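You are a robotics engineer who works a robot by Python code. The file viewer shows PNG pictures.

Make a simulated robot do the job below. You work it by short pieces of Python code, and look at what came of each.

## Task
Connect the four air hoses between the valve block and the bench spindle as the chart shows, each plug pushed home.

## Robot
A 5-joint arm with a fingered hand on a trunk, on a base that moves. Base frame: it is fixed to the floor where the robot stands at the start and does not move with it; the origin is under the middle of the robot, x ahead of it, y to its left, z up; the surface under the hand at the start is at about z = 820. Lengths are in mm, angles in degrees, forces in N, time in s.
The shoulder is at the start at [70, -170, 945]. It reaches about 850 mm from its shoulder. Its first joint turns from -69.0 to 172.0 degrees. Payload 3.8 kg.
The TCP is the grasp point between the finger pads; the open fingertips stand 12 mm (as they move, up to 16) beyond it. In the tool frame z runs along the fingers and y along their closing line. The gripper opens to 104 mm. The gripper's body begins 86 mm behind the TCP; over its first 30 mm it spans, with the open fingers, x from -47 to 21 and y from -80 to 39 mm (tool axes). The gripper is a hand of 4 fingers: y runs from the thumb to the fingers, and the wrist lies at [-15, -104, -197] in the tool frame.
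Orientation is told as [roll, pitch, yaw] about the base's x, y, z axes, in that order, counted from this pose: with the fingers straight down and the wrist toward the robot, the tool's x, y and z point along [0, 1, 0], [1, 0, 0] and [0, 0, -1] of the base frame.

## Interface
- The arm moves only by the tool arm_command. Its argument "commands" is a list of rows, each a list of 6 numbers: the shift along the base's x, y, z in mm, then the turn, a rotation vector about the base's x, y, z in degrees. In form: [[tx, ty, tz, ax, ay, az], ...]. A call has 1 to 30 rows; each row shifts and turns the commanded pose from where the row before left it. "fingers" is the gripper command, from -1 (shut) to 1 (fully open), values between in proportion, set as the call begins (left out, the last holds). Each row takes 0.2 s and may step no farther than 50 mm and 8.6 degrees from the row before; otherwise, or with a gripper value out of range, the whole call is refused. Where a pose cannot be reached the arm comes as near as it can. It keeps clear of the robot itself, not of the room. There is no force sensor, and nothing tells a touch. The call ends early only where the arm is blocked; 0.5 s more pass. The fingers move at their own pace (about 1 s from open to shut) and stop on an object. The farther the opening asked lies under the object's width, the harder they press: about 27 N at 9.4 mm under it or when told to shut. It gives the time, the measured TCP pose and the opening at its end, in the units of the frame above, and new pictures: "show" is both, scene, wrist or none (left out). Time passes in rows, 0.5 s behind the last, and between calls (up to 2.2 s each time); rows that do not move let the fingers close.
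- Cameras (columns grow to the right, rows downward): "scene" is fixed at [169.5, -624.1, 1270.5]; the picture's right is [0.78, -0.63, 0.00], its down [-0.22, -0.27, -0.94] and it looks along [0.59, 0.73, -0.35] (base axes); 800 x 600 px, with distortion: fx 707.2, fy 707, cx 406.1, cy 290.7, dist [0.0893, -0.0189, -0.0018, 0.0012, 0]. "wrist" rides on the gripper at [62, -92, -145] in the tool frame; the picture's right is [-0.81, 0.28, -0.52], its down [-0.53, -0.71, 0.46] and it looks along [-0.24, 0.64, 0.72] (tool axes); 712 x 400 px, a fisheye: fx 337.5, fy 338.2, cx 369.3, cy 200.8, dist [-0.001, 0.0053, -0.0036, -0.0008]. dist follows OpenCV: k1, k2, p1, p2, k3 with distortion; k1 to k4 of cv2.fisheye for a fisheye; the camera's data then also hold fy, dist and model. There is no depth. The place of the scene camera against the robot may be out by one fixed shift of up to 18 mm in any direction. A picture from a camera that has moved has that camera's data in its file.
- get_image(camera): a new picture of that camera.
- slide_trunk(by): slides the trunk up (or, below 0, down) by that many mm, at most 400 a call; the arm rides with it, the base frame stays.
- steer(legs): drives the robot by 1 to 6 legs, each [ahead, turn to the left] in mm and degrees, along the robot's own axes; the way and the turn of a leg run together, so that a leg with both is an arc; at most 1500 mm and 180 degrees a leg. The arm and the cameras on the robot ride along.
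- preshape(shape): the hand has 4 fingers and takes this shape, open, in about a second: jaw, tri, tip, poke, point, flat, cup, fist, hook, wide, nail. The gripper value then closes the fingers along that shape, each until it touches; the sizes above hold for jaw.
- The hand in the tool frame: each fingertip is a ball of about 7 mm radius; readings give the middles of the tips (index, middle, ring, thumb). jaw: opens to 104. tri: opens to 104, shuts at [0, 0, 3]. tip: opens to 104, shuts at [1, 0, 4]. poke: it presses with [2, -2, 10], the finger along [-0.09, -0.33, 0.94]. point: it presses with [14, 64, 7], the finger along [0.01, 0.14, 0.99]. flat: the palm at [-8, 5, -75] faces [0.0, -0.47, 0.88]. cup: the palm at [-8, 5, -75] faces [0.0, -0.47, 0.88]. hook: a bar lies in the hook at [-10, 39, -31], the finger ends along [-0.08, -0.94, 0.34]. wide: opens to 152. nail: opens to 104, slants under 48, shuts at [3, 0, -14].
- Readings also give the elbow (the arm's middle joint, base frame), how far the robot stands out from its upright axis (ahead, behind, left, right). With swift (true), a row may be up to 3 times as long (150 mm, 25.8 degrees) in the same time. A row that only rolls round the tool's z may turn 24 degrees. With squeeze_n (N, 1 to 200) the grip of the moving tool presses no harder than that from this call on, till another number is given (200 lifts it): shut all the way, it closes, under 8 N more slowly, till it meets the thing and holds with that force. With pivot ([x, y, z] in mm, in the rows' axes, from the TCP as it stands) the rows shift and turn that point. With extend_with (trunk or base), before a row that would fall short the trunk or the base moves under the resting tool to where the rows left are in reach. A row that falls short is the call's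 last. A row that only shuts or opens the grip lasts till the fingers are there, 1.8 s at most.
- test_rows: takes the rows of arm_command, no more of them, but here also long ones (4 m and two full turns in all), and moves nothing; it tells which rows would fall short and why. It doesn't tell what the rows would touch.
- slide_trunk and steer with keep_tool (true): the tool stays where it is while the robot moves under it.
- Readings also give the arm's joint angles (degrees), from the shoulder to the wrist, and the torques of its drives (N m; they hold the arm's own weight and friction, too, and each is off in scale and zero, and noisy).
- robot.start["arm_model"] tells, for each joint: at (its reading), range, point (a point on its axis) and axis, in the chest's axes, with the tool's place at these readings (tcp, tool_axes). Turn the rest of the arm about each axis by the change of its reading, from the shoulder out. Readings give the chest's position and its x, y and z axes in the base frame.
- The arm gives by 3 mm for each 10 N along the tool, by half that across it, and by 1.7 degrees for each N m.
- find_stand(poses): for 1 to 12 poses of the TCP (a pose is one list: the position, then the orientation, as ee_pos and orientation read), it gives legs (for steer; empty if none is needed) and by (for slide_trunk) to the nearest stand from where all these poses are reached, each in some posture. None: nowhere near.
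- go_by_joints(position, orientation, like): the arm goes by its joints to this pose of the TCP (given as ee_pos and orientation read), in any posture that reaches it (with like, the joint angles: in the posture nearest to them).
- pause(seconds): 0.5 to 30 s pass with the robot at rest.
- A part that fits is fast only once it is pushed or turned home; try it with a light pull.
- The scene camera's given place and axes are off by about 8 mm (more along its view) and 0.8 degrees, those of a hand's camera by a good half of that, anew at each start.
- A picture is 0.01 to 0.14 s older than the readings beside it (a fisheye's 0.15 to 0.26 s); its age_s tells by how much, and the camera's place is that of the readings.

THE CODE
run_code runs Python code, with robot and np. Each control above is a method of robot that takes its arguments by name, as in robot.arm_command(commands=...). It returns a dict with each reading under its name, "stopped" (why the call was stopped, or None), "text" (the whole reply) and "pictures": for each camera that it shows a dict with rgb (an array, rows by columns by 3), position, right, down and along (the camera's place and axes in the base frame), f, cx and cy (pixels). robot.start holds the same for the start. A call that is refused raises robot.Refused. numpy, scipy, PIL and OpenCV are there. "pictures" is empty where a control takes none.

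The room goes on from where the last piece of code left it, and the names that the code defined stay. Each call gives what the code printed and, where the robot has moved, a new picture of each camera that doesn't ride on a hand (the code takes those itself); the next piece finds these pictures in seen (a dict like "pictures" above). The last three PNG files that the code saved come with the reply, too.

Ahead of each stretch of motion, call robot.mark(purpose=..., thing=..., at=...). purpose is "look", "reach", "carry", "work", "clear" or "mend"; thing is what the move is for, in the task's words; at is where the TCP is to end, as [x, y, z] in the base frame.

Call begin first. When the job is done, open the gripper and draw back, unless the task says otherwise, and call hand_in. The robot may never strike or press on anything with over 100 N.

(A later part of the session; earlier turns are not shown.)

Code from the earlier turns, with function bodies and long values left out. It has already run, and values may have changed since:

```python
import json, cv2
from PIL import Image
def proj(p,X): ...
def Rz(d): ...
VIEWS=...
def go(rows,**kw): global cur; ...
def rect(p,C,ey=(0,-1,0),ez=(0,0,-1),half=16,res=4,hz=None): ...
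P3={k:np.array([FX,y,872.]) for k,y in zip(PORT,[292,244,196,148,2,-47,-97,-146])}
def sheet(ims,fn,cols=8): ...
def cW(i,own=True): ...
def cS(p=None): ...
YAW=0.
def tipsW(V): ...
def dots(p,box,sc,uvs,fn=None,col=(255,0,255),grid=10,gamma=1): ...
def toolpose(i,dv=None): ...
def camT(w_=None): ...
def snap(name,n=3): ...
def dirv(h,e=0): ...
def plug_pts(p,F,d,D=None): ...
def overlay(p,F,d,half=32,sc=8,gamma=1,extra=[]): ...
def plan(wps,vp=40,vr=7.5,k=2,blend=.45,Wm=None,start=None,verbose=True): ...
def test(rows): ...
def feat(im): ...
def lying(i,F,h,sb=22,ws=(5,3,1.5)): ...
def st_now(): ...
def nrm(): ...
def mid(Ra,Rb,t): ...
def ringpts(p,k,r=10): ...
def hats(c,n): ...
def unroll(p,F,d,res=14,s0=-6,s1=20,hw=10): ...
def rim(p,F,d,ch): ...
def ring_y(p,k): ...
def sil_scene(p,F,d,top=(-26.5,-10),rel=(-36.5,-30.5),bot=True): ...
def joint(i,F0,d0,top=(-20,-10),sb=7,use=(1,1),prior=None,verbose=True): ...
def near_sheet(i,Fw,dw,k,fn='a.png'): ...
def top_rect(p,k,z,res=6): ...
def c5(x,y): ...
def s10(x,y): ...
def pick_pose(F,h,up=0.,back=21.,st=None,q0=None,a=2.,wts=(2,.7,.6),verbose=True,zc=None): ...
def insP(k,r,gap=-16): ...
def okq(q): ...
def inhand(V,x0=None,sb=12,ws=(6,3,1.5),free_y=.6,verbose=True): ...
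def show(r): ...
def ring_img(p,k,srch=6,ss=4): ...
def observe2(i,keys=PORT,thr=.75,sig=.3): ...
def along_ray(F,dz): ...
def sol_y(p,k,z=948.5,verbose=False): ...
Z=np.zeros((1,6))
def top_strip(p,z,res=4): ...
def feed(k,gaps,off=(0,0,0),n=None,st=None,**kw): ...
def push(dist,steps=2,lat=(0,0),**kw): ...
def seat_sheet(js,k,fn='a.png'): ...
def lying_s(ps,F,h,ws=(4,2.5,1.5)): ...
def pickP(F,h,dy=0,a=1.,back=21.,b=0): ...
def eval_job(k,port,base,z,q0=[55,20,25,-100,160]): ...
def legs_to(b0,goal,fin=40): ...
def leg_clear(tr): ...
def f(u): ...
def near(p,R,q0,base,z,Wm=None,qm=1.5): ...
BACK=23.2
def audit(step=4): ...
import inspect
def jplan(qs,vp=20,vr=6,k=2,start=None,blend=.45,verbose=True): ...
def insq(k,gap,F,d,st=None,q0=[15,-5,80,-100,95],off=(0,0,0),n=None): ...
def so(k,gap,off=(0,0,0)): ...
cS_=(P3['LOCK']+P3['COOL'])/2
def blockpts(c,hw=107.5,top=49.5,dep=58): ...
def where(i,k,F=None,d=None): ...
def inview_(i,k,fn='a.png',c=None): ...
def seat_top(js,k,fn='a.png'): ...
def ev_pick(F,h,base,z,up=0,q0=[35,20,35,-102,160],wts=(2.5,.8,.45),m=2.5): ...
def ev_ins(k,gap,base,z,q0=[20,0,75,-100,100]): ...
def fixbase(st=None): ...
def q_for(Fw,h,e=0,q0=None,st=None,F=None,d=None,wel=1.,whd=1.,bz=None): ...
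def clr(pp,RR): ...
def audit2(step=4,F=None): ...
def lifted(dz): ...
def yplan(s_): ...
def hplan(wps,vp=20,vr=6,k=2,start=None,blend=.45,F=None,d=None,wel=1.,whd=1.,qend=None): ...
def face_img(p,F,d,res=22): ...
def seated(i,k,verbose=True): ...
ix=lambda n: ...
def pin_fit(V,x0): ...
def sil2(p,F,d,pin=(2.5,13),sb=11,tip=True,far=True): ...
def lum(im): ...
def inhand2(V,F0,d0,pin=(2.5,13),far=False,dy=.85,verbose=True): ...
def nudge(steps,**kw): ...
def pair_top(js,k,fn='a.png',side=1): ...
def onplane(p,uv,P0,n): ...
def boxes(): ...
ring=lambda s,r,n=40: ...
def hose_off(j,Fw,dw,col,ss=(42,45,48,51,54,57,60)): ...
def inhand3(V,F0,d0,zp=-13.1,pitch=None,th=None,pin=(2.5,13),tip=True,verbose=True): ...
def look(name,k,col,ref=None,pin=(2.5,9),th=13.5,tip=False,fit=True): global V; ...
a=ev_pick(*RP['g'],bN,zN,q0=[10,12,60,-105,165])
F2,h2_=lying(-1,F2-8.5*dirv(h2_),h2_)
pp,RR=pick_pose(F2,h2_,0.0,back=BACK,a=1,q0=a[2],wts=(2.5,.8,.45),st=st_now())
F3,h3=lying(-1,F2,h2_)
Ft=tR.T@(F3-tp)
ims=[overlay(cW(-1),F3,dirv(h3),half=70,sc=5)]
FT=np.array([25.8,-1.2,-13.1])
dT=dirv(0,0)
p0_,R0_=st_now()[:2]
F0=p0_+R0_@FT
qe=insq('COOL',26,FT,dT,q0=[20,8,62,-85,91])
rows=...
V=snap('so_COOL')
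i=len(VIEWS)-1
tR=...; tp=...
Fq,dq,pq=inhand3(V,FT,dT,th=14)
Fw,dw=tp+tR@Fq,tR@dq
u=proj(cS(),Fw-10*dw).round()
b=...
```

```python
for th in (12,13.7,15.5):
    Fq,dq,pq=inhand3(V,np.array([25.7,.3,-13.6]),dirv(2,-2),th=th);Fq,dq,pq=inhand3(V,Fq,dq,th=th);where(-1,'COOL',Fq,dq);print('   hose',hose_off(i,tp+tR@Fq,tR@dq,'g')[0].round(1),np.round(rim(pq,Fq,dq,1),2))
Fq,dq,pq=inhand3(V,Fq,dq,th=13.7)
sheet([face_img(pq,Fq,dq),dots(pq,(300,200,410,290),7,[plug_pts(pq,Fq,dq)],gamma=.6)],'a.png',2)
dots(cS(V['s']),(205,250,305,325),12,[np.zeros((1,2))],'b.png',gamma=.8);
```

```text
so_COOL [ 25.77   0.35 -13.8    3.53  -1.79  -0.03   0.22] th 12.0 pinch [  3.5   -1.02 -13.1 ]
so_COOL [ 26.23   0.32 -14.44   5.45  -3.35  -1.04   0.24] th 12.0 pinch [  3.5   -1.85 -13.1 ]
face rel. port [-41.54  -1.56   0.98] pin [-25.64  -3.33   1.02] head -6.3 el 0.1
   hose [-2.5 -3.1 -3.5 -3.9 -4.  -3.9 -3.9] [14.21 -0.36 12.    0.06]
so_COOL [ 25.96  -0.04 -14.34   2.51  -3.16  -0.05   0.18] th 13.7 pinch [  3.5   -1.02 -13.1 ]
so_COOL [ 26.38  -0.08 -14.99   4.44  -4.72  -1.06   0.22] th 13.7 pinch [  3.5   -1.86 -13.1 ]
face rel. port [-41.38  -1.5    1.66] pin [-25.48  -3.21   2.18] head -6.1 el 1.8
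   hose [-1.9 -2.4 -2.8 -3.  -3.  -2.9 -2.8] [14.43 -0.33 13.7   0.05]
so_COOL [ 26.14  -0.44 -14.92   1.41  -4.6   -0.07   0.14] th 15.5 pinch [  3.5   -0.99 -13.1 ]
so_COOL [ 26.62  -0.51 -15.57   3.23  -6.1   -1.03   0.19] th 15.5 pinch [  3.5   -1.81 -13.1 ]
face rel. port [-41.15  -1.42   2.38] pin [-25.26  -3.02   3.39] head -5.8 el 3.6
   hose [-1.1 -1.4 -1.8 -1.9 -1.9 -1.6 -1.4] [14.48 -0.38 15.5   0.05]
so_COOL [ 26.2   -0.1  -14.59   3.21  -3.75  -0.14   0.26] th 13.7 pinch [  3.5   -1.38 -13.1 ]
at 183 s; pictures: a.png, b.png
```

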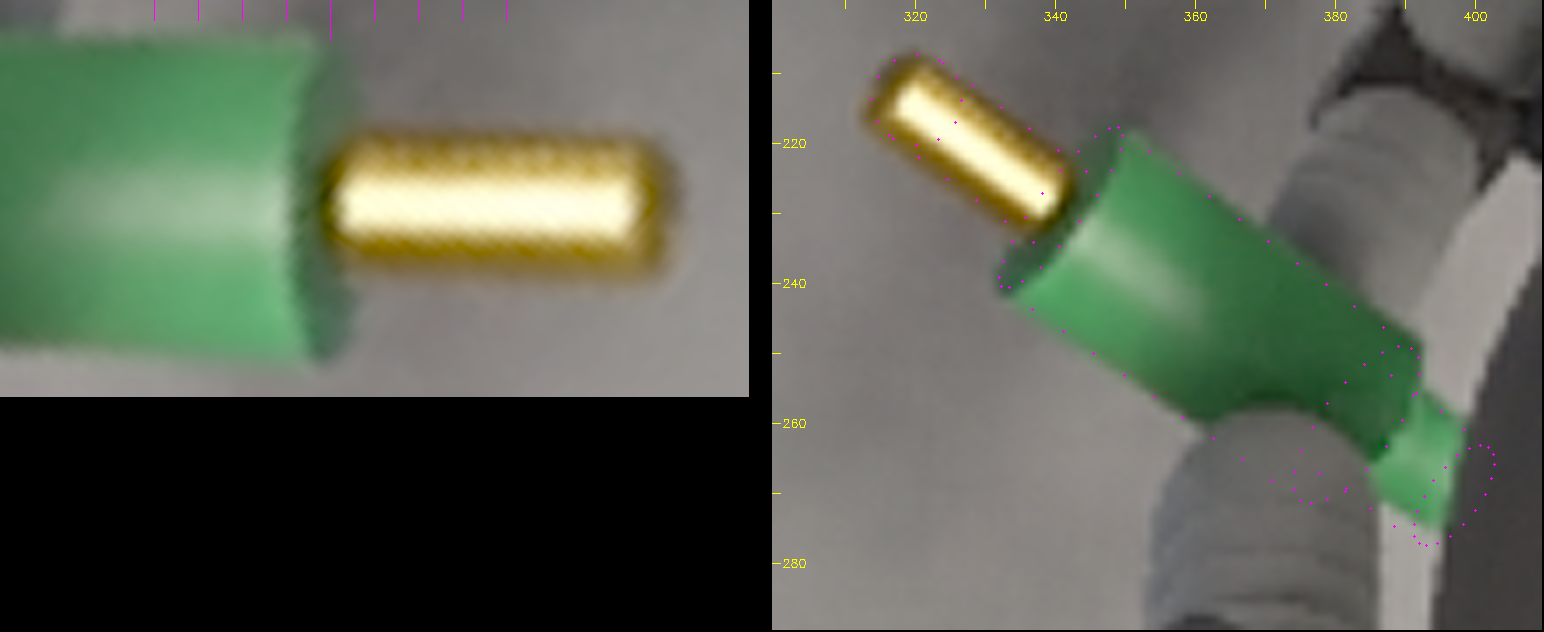

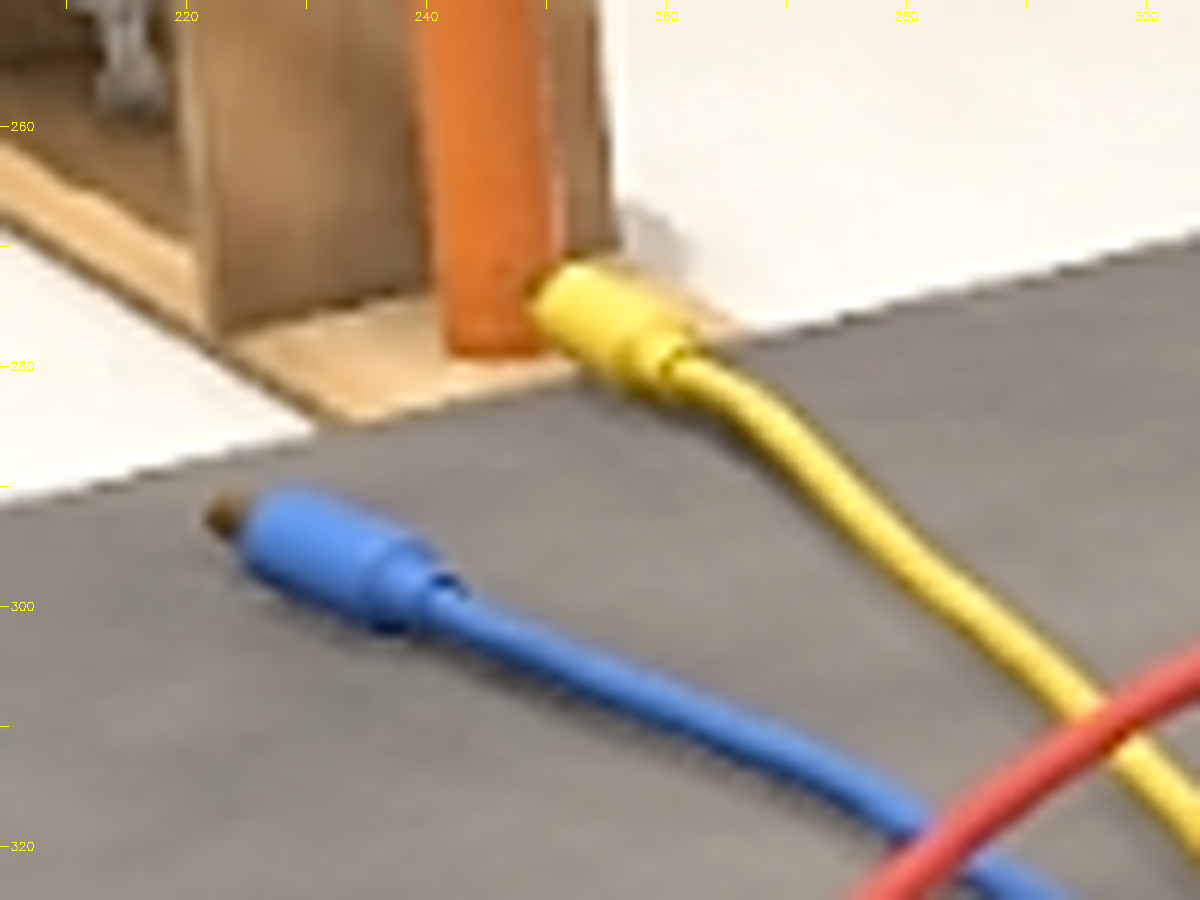

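```python
src=inspect.getsource(inhand3).replace('y[5:]/.7','y[5:]/[.03,.7]').replace('for w_ in (4,2.5,1.5,1.5):','for w_ in (4,4,2.5,2.5,1.5,1.5):');exec(src)
for d0_ in (dirv(0,0),dirv(2.7,-3.3),dirv(5,-4)): FT,dT,pq=inhand3(V,np.array([26,0,-14.]),d0_,th=14.1)
FT,dT,pq=inhand3(V,np.array([26,0,-14.4]),dirv(2.7,-3.3),th=14.1);where(-1,'COOL');print(hose_off(i,tp+tR@FT,tR@dT,'g')[0].round(1))
assert abs(np.degrees(dT[1])-2.4)<1
r=feed('COOL',[19,12,6],off=(0,-.2,-.9))
Fq,dq=look('near_COOL','COOL','g','BLOW',th=14.1);print(np.round(rim(dict(camT(),rgb=V['p']['rgb']),Fq,dq,1),2))
```

```text
so_COOL [ 24.21  -0.02 -14.19   2.61  -3.02  -0.01   0.14] th 14.1 pinch [  3.5   -0.97 -13.1 ]
so_COOL [ 24.23  -0.03 -14.2    2.62  -3.04  -0.01   0.13] th 14.1 pinch [  3.5   -0.97 -13.1 ]
so_COOL [ 26.39  -0.17 -15.12   4.19  -5.02  -1.05   0.22] th 14.1 pinch [  3.5   -1.85 -13.1 ]
so_COOL [ 24.23  -0.03 -14.2    2.62  -3.04  -0.01   0.13] th 14.1 pinch [  3.5   -0.97 -13.1 ]
face rel. port [-43.53  -1.15   0.95] pin [-27.57  -2.19   1.31] head -3.7 el 1.3
[-0.5 -0.9 -1.2 -1.2 -1.2 -1.1 -0.9]
first row [ 7.85 -0.76 -1.27  0.31  1.27  3.72]
t 184.4 stop None p [750.0, -142.5, 857.0] o [-1.4, 30.5, -88.1] w 7.9 tips [[2.7, 10.1, -14.7], [3.5, -13.8, -15.5]] 
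 q [ 28.8   7.6  49.6 -79.   83.7] tau [11.82  3.78  5.92 -0.12 -0.11] chest [210.9, 87.6, 1447.2] base [211.4, 90.1, 0.1]
 NOTE ["joints allow a turn about the tool's z of: [10.0, 0.0]"]
as held: face rel. port [-21.26   0.67  -1.26] pin [-5.26  0.68 -1.25] head 0.0 el 0.0
near_COOL [ 24.23   0.66 -14.94   5.32  -5.06  -0.02   0.26] th 14.1 pinch [  3.5   -1.27 -13.1 ]
face rel. port [-21.19  -0.3   -0.97] pin [-5.21 -1.22 -0.85] head -3.3 el 0.4
ref BLOW [ 0.88  0.32 -0.16]
hose [-3.2 -3.  -4.2 -4.5 -4.6 -4.8 -4.9]
[15.3   1.13 14.1   0.04]
at 187 s; pictures: scene, a.png, b.png
```

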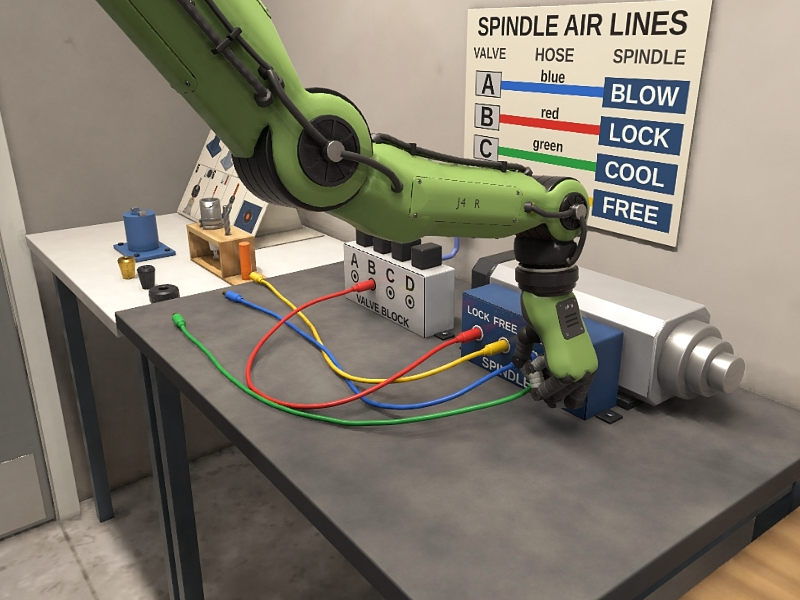

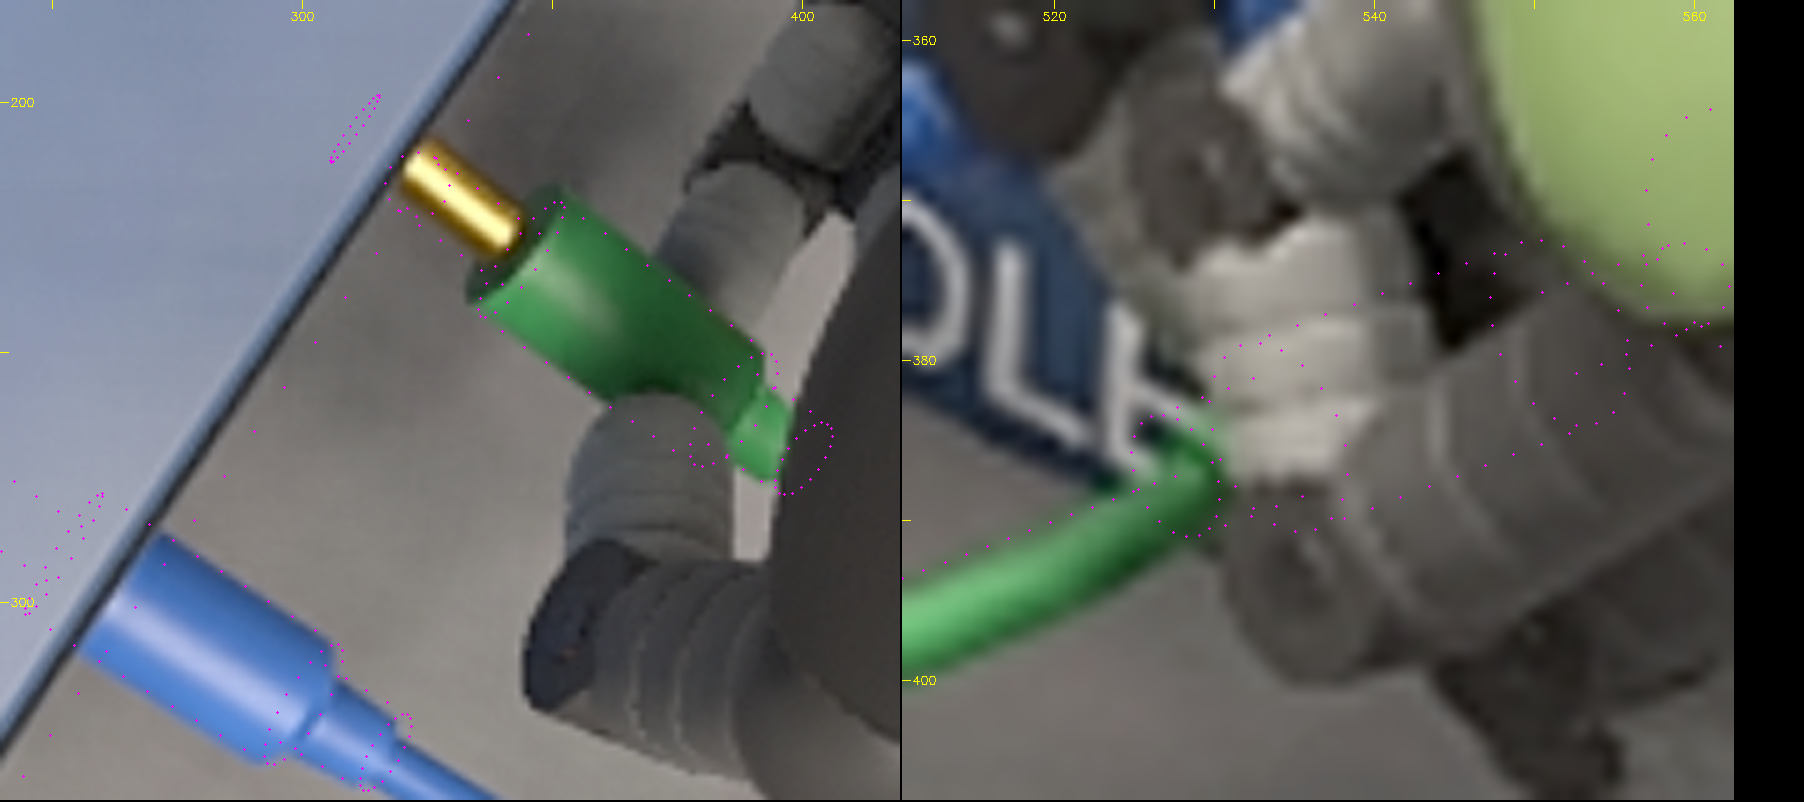

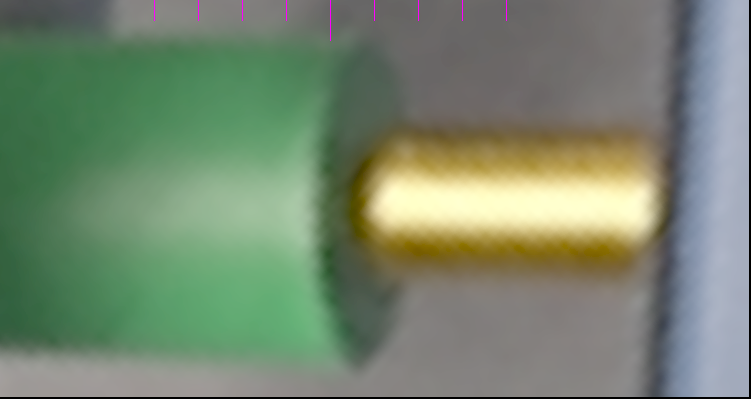

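```python
i=len(VIEWS)-1;tp,tR=toolpose(i)
for th in (15,16.5,18):
    Fq,dq,pq=inhand3(V,np.array([25.9,.6,-15.]),dirv(4.5,-6),th=th,pin=(2.5,11),tip=False);where(-1,'COOL',Fq,dq);print('   hose',hose_off(i,tp+tR@Fq,tR@dq,'g')[0].round(1),np.round(rim(pq,Fq,dq,1),2))
print(seated(-1,'BLOW'))
Fq,dq,pq=inhand3(V,np.array([25.9,.6,-15.]),dirv(4.5,-6),th=16.5,pin=(2.5,11),tip=False)
sheet([face_img(pq,Fq,dq),dots(cW(i),(240,190,410,340),5,[plug_pts(pq,Fq,dq),plug_pts(cW(i),P3['BLOW']+[.9,.3,0],nrm()),ringpts(cW(i),'COOL',4)],gamma=.6)],'a.png',2)
```

```text
near_COOL [ 25.9    0.45 -15.5    4.33  -6.09  -0.01   0.28] th 15.0 pinch [  3.5   -1.24 -13.1 ]
face rel. port [-19.5   -0.28  -0.42] pin [-3.53 -1.12  0.09] head -3.0 el 1.8
   hose [-2.2 -2.4 -3.2 -3.6 -3.8 -3.6 -3.8] [15.29 -0.37 15.    0.04]
near_COOL [ 25.9    0.1  -15.95   3.44  -7.25  -0.01   0.24] th 16.5 pinch [  3.5   -1.24 -13.1 ]
face rel. port [-19.49  -0.22   0.15] pin [-3.54 -1.    1.06] head -2.8 el 3.2
   hose [-1.8 -1.8 -2.5 -2.8 -2.9 -2.6 -2.5] [15.26 -0.24 16.5   0.04]
near_COOL [ 25.9   -0.24 -16.4    2.52  -8.39  -0.02   0.23] th 18.0 pinch [  3.5   -1.23 -13.1 ]
face rel. port [-19.49  -0.15   0.71] pin [-3.56 -0.87  2.02] head -2.6 el 4.7
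   hose [-0.5 -1.1 -1.8 -2.  -1.9 -1.8 -1.5] [15.44 -0.08 18.    0.04]
fit [ 0.88  0.32 -0.16] rms px 0.25
[ 0.88  0.32 -0.16]
near_COOL [ 25.9    0.1  -15.95   3.44  -7.25  -0.01   0.24] th 16.5 pinch [  3.5   -1.24 -13.1 ]
at 187 s; pictures: a.png
```

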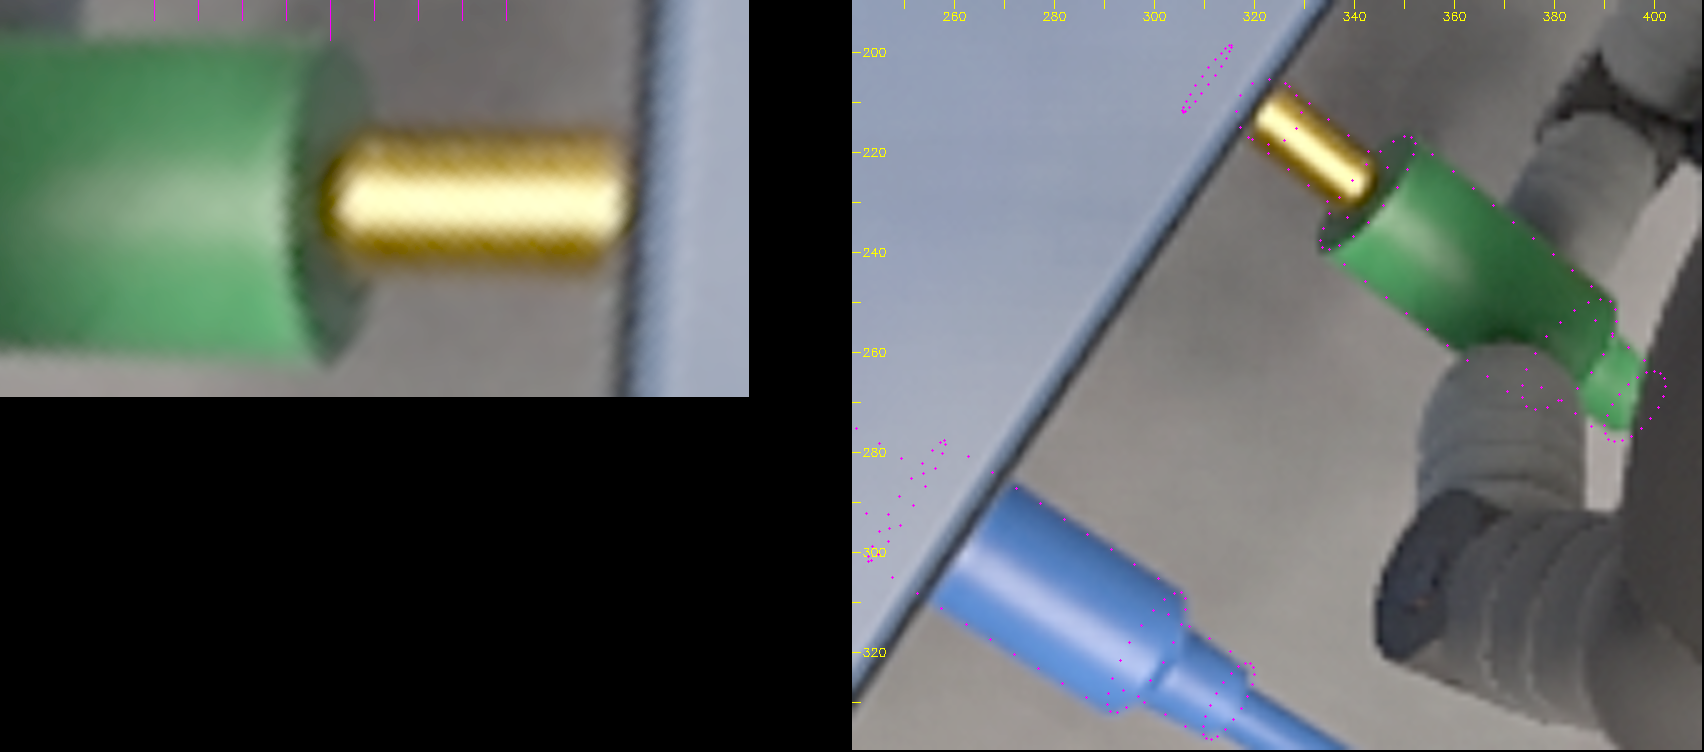

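```python
FT,dT,_=inhand3(V,np.array([25.8,.3,-15.7]),dirv(3.8,-6.8),th=16,pin=(2.5,11),tip=False)
robot.mark(purpose='work',thing='green hose plug into the COOL port',at=[772,-142,856])
r=nudge([(.8,1.3,-1.2),(2,0,0),(2,0,0),(2,0,0),(2,0,0)])
look('in_COOL','COOL','g','BLOW',fit=False);
```

```text
near_COOL [ 25.8    0.22 -15.78   3.77  -6.84  -0.01   0.27] th 16.0 pinch [  3.5   -1.24 -13.1 ]
t 187.8 stop None p [754.5, -142.0, 855.6] o [-1.5, 30.7, -88.3] w 8.0 tips [[2.8, 10.1, -12.9], [3.5, -13.8, -15.5]] 
 q [ 31.    7.5  45.2 -77.1  83.5] tau [16.02  3.38  7.41  1.11  0.  ] chest [208.5, 88.5, 1446.4] base [211.3, 90.1, 0.1]
 NOTE ["joints allow a turn about the tool's z of: [10.0, 0.0]"]
as held: face rel. port [-14.31  -0.22  -1.94] pin [ 1.65 -1.05 -1.2 ] head -3.0 el 2.6
ref BLOW [ 1.47 -0.31 -0.17]
hose [-0.6 -2.8 -2.4 -3.  -3.2 -3.6 -3.6]
at 189 s; pictures: scene, a.png, b.png
```

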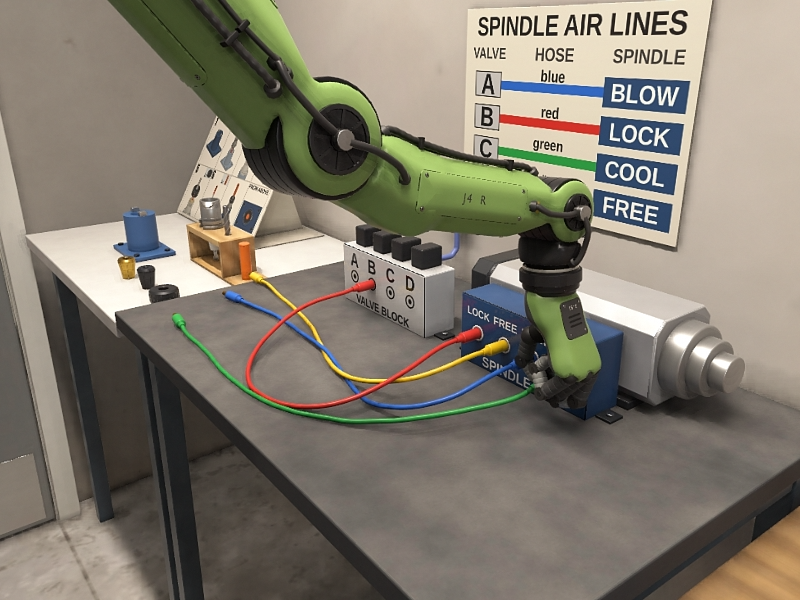

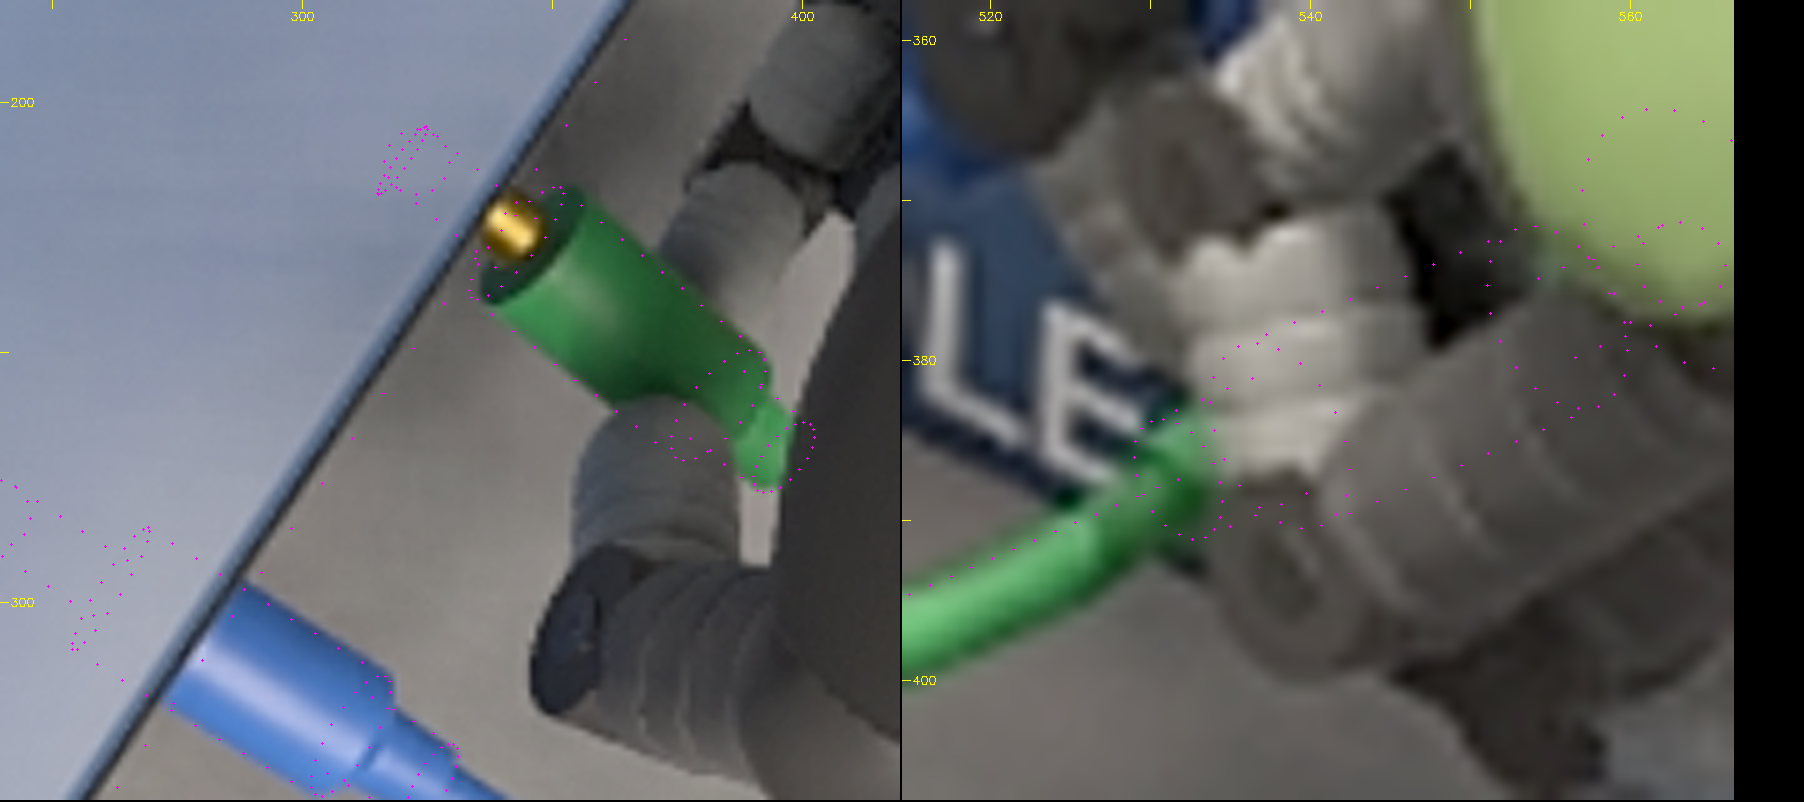

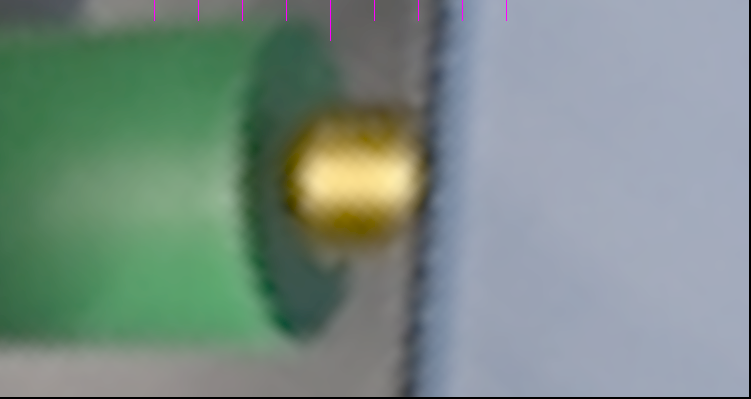

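```python
i=len(VIEWS)-1;tp,tR=toolpose(i);print(seated(-1,'BLOW'))
Fq,dq,pq=inhand2(V,np.array([24.2,.6,-16.5]),dirv(5,-9),(1.5,4),far=True);where(-1,'COOL',Fq,dq)
for th in (17,19,21):
    Fq,dq,pq=inhand3(V,np.array([24.3,.6,-16.5]),dirv(5,-9),th=th,pin=(1.5,4),tip=False);where(-1,'COOL',Fq,dq);print('   hose',hose_off(i,tp+tR@Fq,tR@dq,'g')[0].round(1),np.round(rim(pq,Fq,dq,1),2))
Fq,dq,pq=inhand3(V,np.array([24.3,.6,-16.5]),dirv(5,-9),th=19,pin=(1.5,4),tip=False)
sheet([face_img(pq,Fq,dq),dots(cW(i),(250,190,410,340),6,[plug_pts(pq,Fq,dq),plug_pts(cW(i),P3['BLOW']+[1.4,-.3,0],nrm()),ringpts(cW(i),'COOL',4)],gamma=.6)],'a.png',2)
j=ix('so_COOL');im=rect(cW(j),P3['BLOW'],ey=-Rz(YAW)[:,1],ez=-nrm(),half=75,hz=20,res=12);im=(255*(im/255.)**.7).astype(np.uint8).copy()
for y_ in (-50,0,50):
    for e_ in (-10,0,10): X=int((75+y_+e_)*12);cv2.line(im,(X,150),(X,200),(255,0,255),1)
Image.fromarray(im).save('b.png')
```

```text
fit [ 1.47 -0.31 -0.17] rms px 0.25
[ 1.47 -0.31 -0.17]
in_COOL [ 24.38   0.1  -17.1    2.97 -11.81  -0.22   0.3    0.68] th 20.9 pinch [-0.    0.85  1.54] sd [0.33 0.38 0.58 1.05 1.33] rms 0.16
face rel. port [-15.67  -0.88  -0.71] pin [ 0.15 -2.22  1.33] head -4.8 el 7.3
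in_COOL [ 24.3    0.68 -16.36   5.55  -8.87  -0.02   0.32] th 17.0 pinch [  3.5   -1.34 -13.1 ]
face rel. port [-15.76  -1.01  -1.64] pin [ 0.14 -2.55 -0.67] head -5.5 el 3.5
   hose [-3.2 -3.1 -3.8 -4.  -4.4 -4.5 -4.4] [19.6  -0.46 17.    0.04]
in_COOL [ 24.3    0.23 -16.91   4.28 -10.36  -0.03   0.31] th 19.0 pinch [  3.5   -1.33 -13.1 ]
face rel. port [-15.75  -0.9   -0.94] pin [ 0.12 -2.35  0.57] head -5.2 el 5.4
   hose [-2.4 -2.2 -2.6 -2.9 -3.1 -3.  -2.9] [19.72 -0.26 19.    0.04]
in_COOL [ 24.3   -0.21 -17.48   3.06 -11.88  -0.16   0.25] th 21.0 pinch [  3.5   -1.33 -13.1 ]
face rel. port [-15.74  -0.81  -0.22] pin [ 0.07 -2.18  1.82] head -4.9 el 7.3
   hose [-1.5 -1.5 -1.1 -1.8 -1.9 -1.6 -1.4] [19.85 -0.07 21.    0.04]
in_COOL [ 24.3    0.23 -16.91   4.28 -10.36  -0.03   0.31] th 19.0 pinch [  3.5   -1.33 -13.1 ]
at 189 s; pictures: a.png, b.png
```

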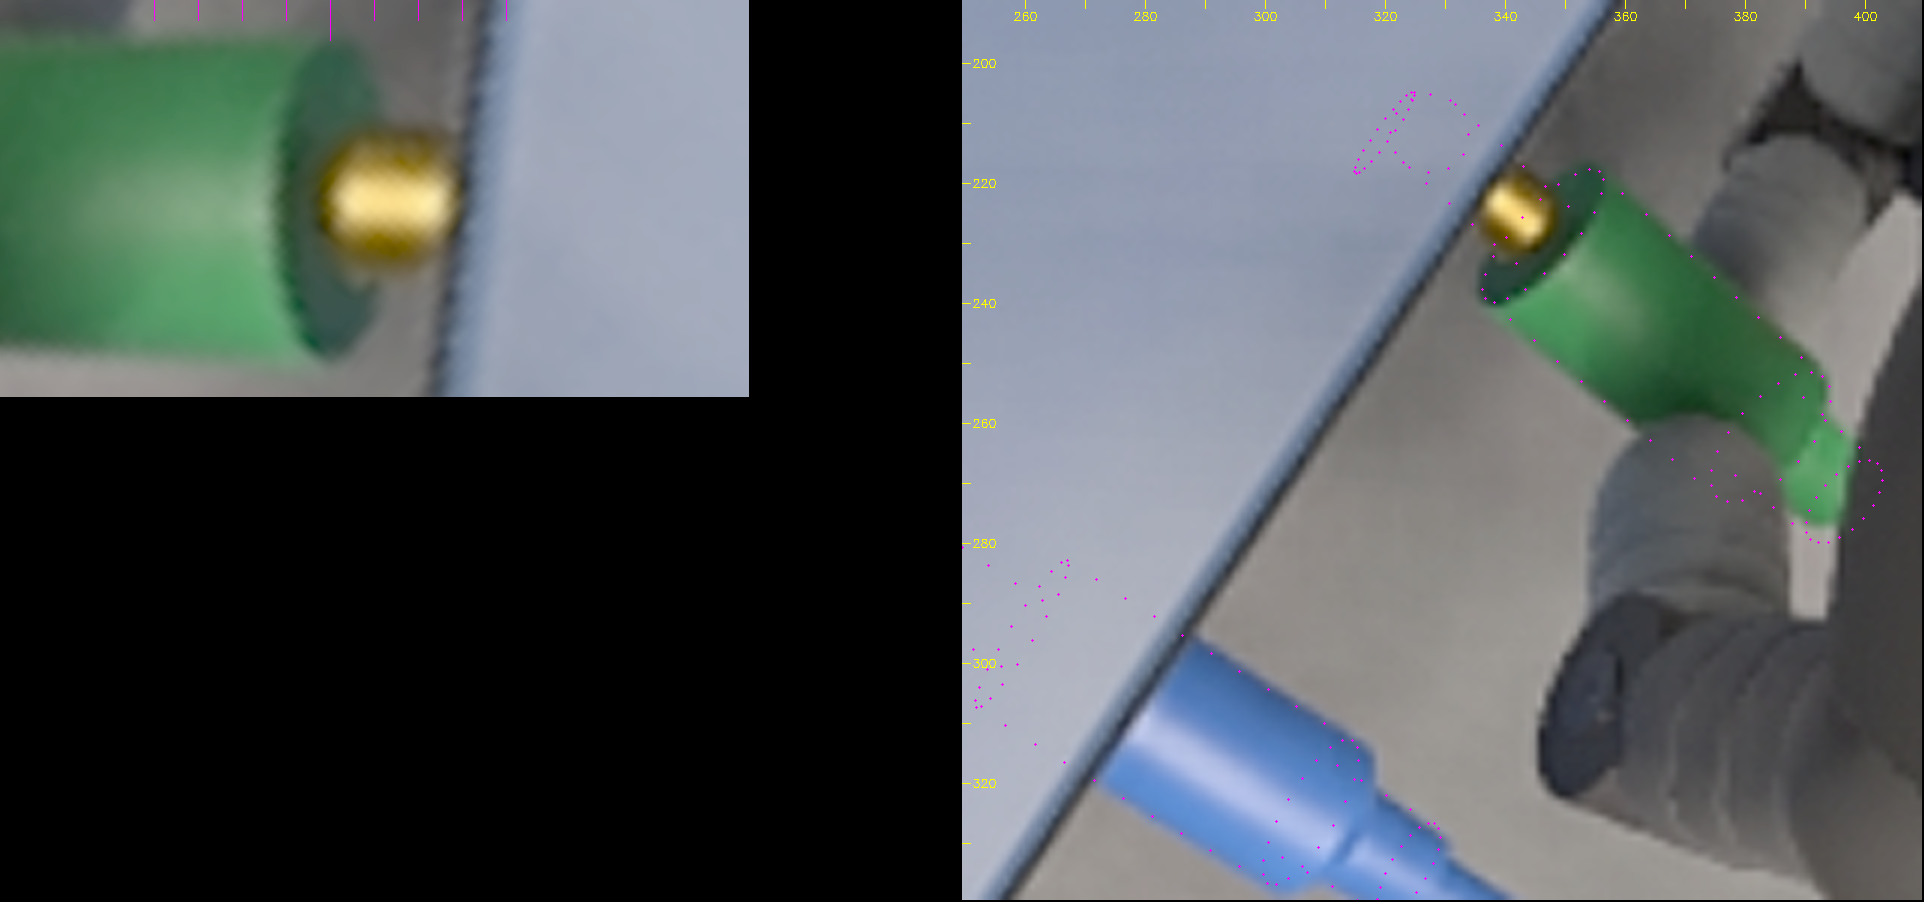

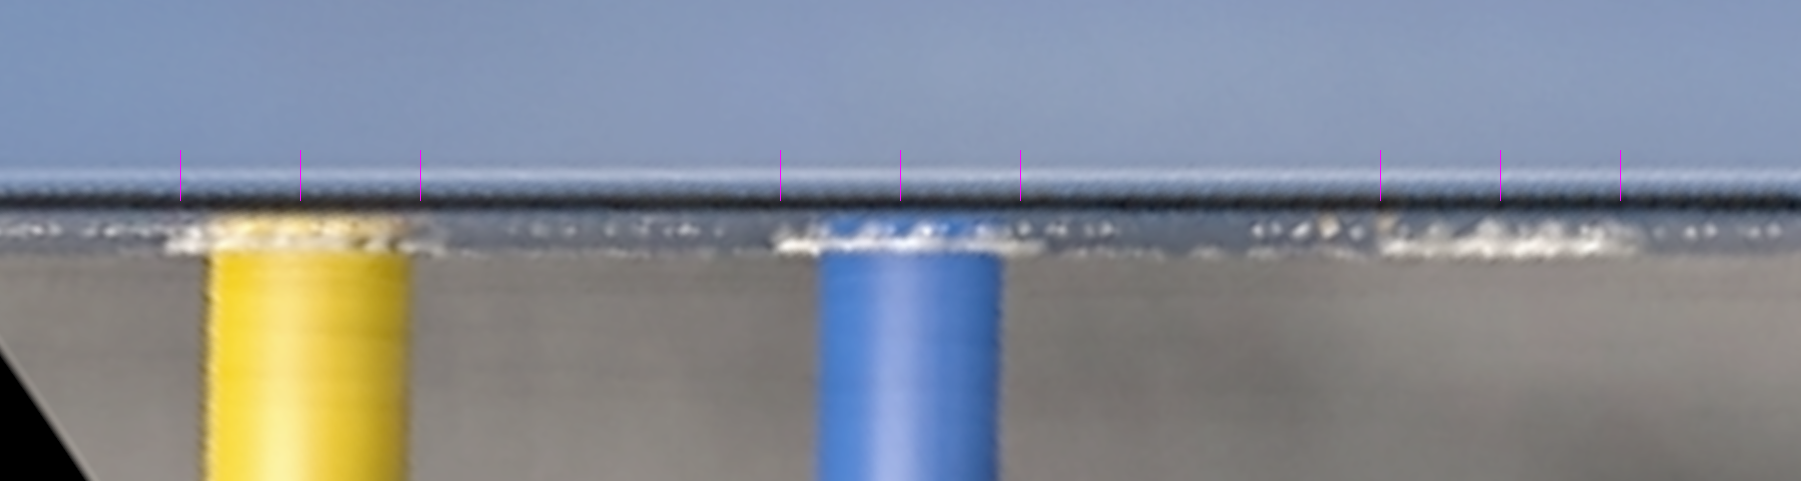

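```python
robot.mark(purpose='mend',thing='green plug, tip caught on the rim of the COOL port',at=[751,-141,855])
r=nudge([(-4,0,0),(-4,.8,-.4),(1.5,.4,-.2)],squeeze_n=20)
V=snap('back_COOL');i=len(VIEWS)-1;tp,tR=toolpose(i);print(seated(-1,'BLOW'))
Fq,dq,pq=inhand2(V,np.array([25.5,.3,-15.5]),dirv(3,-6),(2.5,9),far=True);where(-1,'COOL',Fq,dq);F1,d1=Fq,dq
for th in (14,16,18):
    Fq,dq,pq=inhand3(V,F1,d1,th=th,pin=(2.5,9),tip=False);where(-1,'COOL',Fq,dq);print('   hose',hose_off(i,tp+tR@Fq,tR@dq,'g')[0].round(1),np.round(rim(pq,Fq,dq,1),2))
Fq,dq,pq=inhand3(V,F1,d1,th=16,pin=(2.5,9),tip=False)
sheet([face_img(pq,Fq,dq),dots(cW(i),(250,190,410,340),6,[plug_pts(pq,Fq,dq),plug_pts(cW(i),P3['BLOW'],nrm()),ringpts(cW(i),'COOL',4)],gamma=.6)],'a.png',2)
```

```text
t 190.0 stop None p [751.6, -141.3, 855.8] o [-1.4, 30.5, -88.1] w 7.8 tips [[3.3, 9.9, -13.9], [3.1, -12.6, -14.8]] 
 q [ 29.6   7.5  47.8 -78.1  83.7] tau [12.88  2.54  5.3  -0.07 -0.17] chest [209.5, 87.4, 1445.6] base [211.4, 90.1, 0.1]
 NOTE ["joints allow a turn about the tool's z of: [10.0, 0.0]"]
fit [ 0.93  0.19 -0.08] rms px 0.295
[ 0.93  0.19 -0.08]
back_COOL [ 23.8    1.08 -16.18   4.38  -8.88  -0.07   0.41   1.28] th 17.8 pinch [-0.    0.85  1.4 ] sd [0.36 0.4  0.6  1.15 1.45] rms 0.15
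face rel. port [-19.4   -0.03  -1.47] pin [-3.49 -1.27 -0.29] head -4.4 el 4.2
back_COOL [ 23.8    1.8  -15.25   6.81  -6.    -0.     0.48] th 14.0 pinch [  3.5   -0.62 -13.1 ]
face rel. port [-19.42  -0.19  -2.64] pin [-3.48 -1.6  -2.49] head -5.1 el 0.5
   hose [-3.4 -4.1 -4.8 -5.1 -5.2 -5.4 -5.6] [15.27 -0.73 14.    0.06]
back_COOL [ 23.8    1.37 -15.79   5.58  -7.52  -0.01   0.42] th 16.0 pinch [  3.5   -0.61 -13.1 ]
face rel. port [-19.41  -0.09  -1.96] pin [-3.48 -1.42 -1.27] head -4.8 el 2.5
   hose [-2.5 -3.1 -3.5 -3.9 -4.1 -4.4 -4.5] [15.46 -0.54 16.    0.06]
back_COOL [ 23.8    0.95 -16.32   4.31  -9.    -0.01   0.39] th 18.0 pinch [  3.5   -0.57 -13.1 ]
face rel. port [-19.4   -0.    -1.28] pin [-3.49 -1.24 -0.06] head -4.4 el 4.4
   hose [-1.8 -2.1 -2.5 -2.8 -2.9 -2.9 -2.9] [15.58 -0.35 18.    0.06]
back_COOL [ 23.8    1.37 -15.79   5.58  -7.52  -0.01   0.42] th 16.0 pinch [  3.5   -0.61 -13.1 ]
at 190 s; pictures: scene, a.png
```

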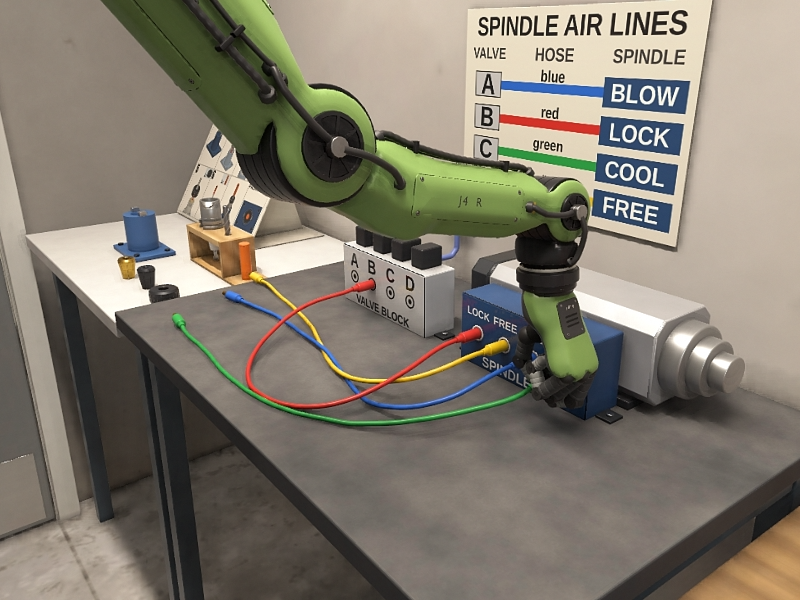

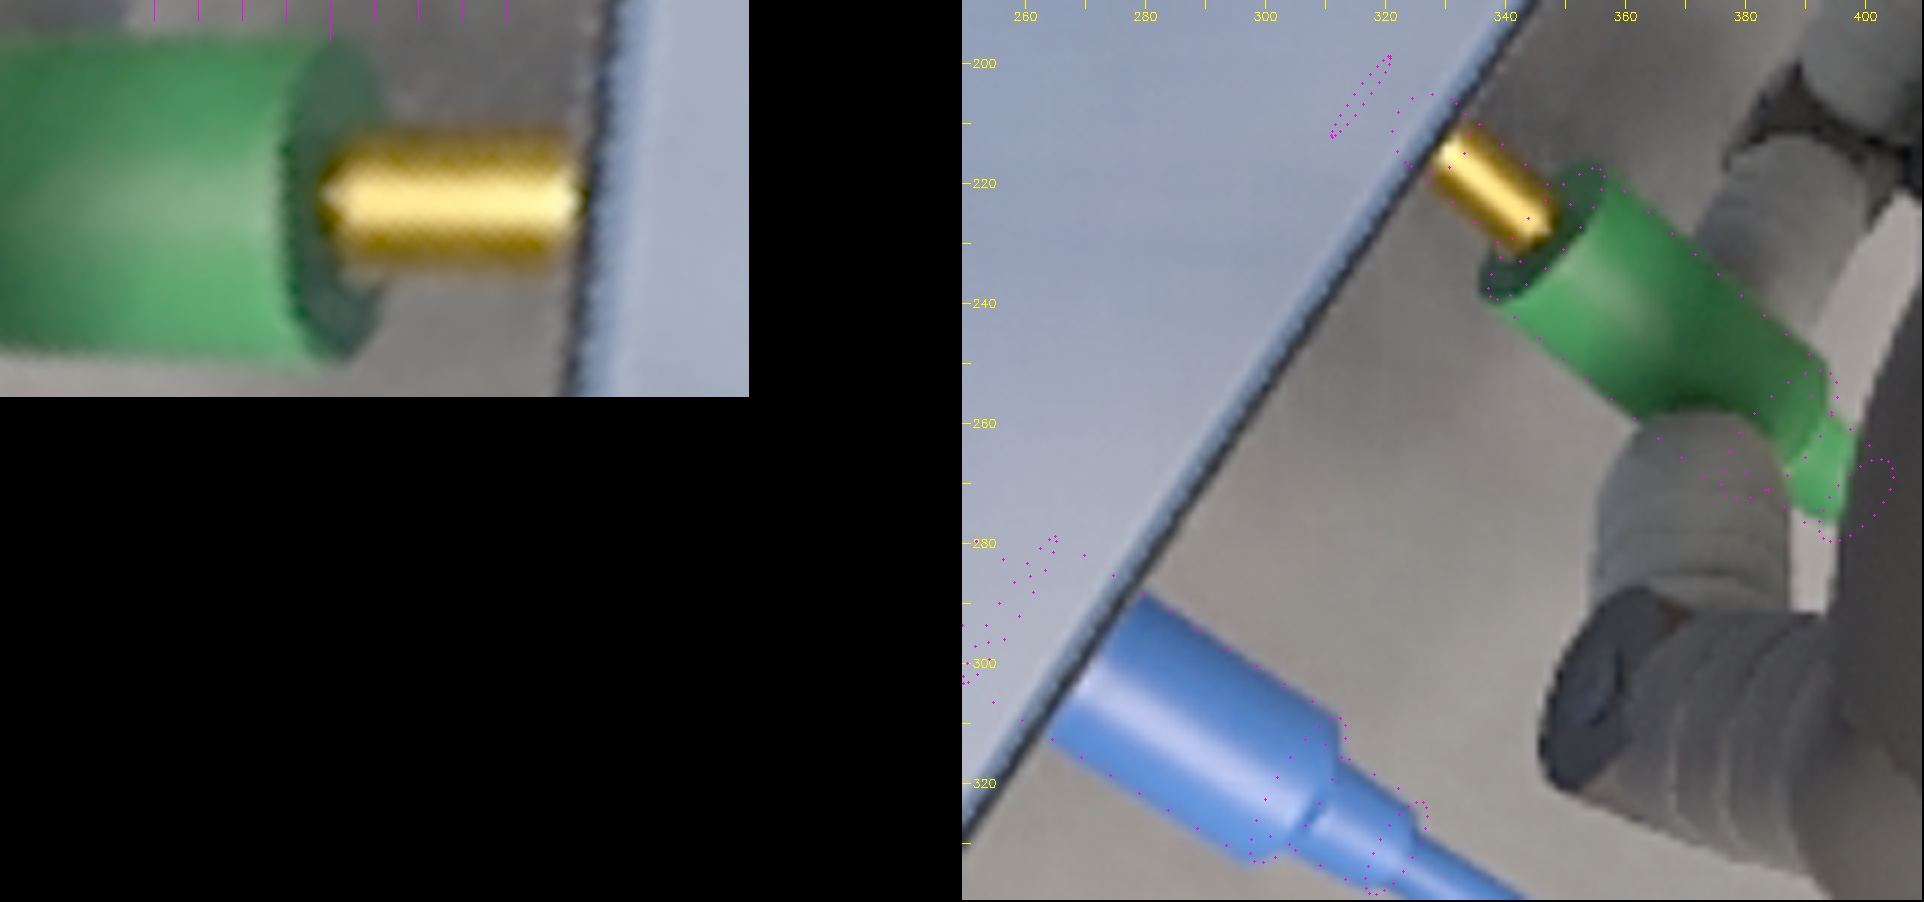

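```python
FT,dT,_=inhand3(V,np.array([23.9,1.1,-16]),dirv(5,-8),th=17,pin=(2.5,9),tip=False)
robot.mark(purpose='work',thing='green hose plug into the COOL port',at=[772,-142,856])
r=nudge([(1,1.1,0),(1.2,.7,0)])
V=snap('near2_COOL');i=len(VIEWS)-1;tp,tR=toolpose(i);print(seated(-1,'BLOW'));where(-1,'COOL')
Fq,dq,pq=inhand2(V,FT,dT,(2.5,6),far=True);where(-1,'COOL',Fq,dq)
Fq,dq,pq=inhand3(V,FT,dT,th=17,pin=(2.5,6),tip=False);where(-1,'COOL',Fq,dq);print('   hose',hose_off(i,tp+tR@Fq,tR@dq,'g')[0].round(1),np.round(rim(pq,Fq,dq,1),2))
sheet([face_img(pq,Fq,dq),dots(cW(i),(250,190,410,340),6,[plug_pts(pq,Fq,dq),plug_pts(cW(i),P3['BLOW'],nrm()),ringpts(cW(i),'COOL',4)],gamma=.6)],'a.png',2)
```

```text
back_COOL [ 23.9    1.17 -16.09   4.94  -8.3   -0.01   0.41] th 17.0 pinch [  3.5  -0.6 -13.1]
t 190.8 stop None p [755.1, -138.9, 854.7] o [-1.4, 30.8, -88.1] w 7.7 tips [[3.3, 9.9, -13.9], [2.4, -12.5, -15.5]] 
 q [ 30.4   7.3  46.3 -77.5  83.7] tau [13.33  2.65  5.77  0.14 -0.11] chest [209.1, 87.5, 1445.6] base [211.3, 90.1, 0.1]
 NOTE ["joints allow a turn about the tool's z of: [10.0, 0.0]"]
fit [ 1.03 -0.37 -0.2 ] rms px 0.3
[ 1.03 -0.37 -0.2 ]
face rel. port [-16.38   1.71  -2.55] pin [-0.46  0.42 -1.61] head -4.6 el 3.4
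near2_COOL [ 24.07   0.65 -16.94   2.96 -11.26  -0.27   0.3    0.96] th 20.5 pinch [0.   0.85 1.99] sd [0.43 0.49 0.73 1.35 1.71] rms 0.18
face rel. port [-16.19   1.73  -1.56] pin [-0.35  0.49  0.37] head -4.4 el 6.9
near2_COOL [ 23.9    1.2  -16.19   5.31  -8.59  -0.03   0.34] th 17.0 pinch [  3.5  -0.7 -13.1]
face rel. port [-16.38   1.62  -2.47] pin [-0.47  0.21 -1.51] head -5.1 el 3.4
   hose [-2.5 -2.2 -3.2 -3.6 -3.9 -3.9 -4. ] [19.18 -0.37 17.    0.05]
at 191 s; pictures: scene, a.png
```

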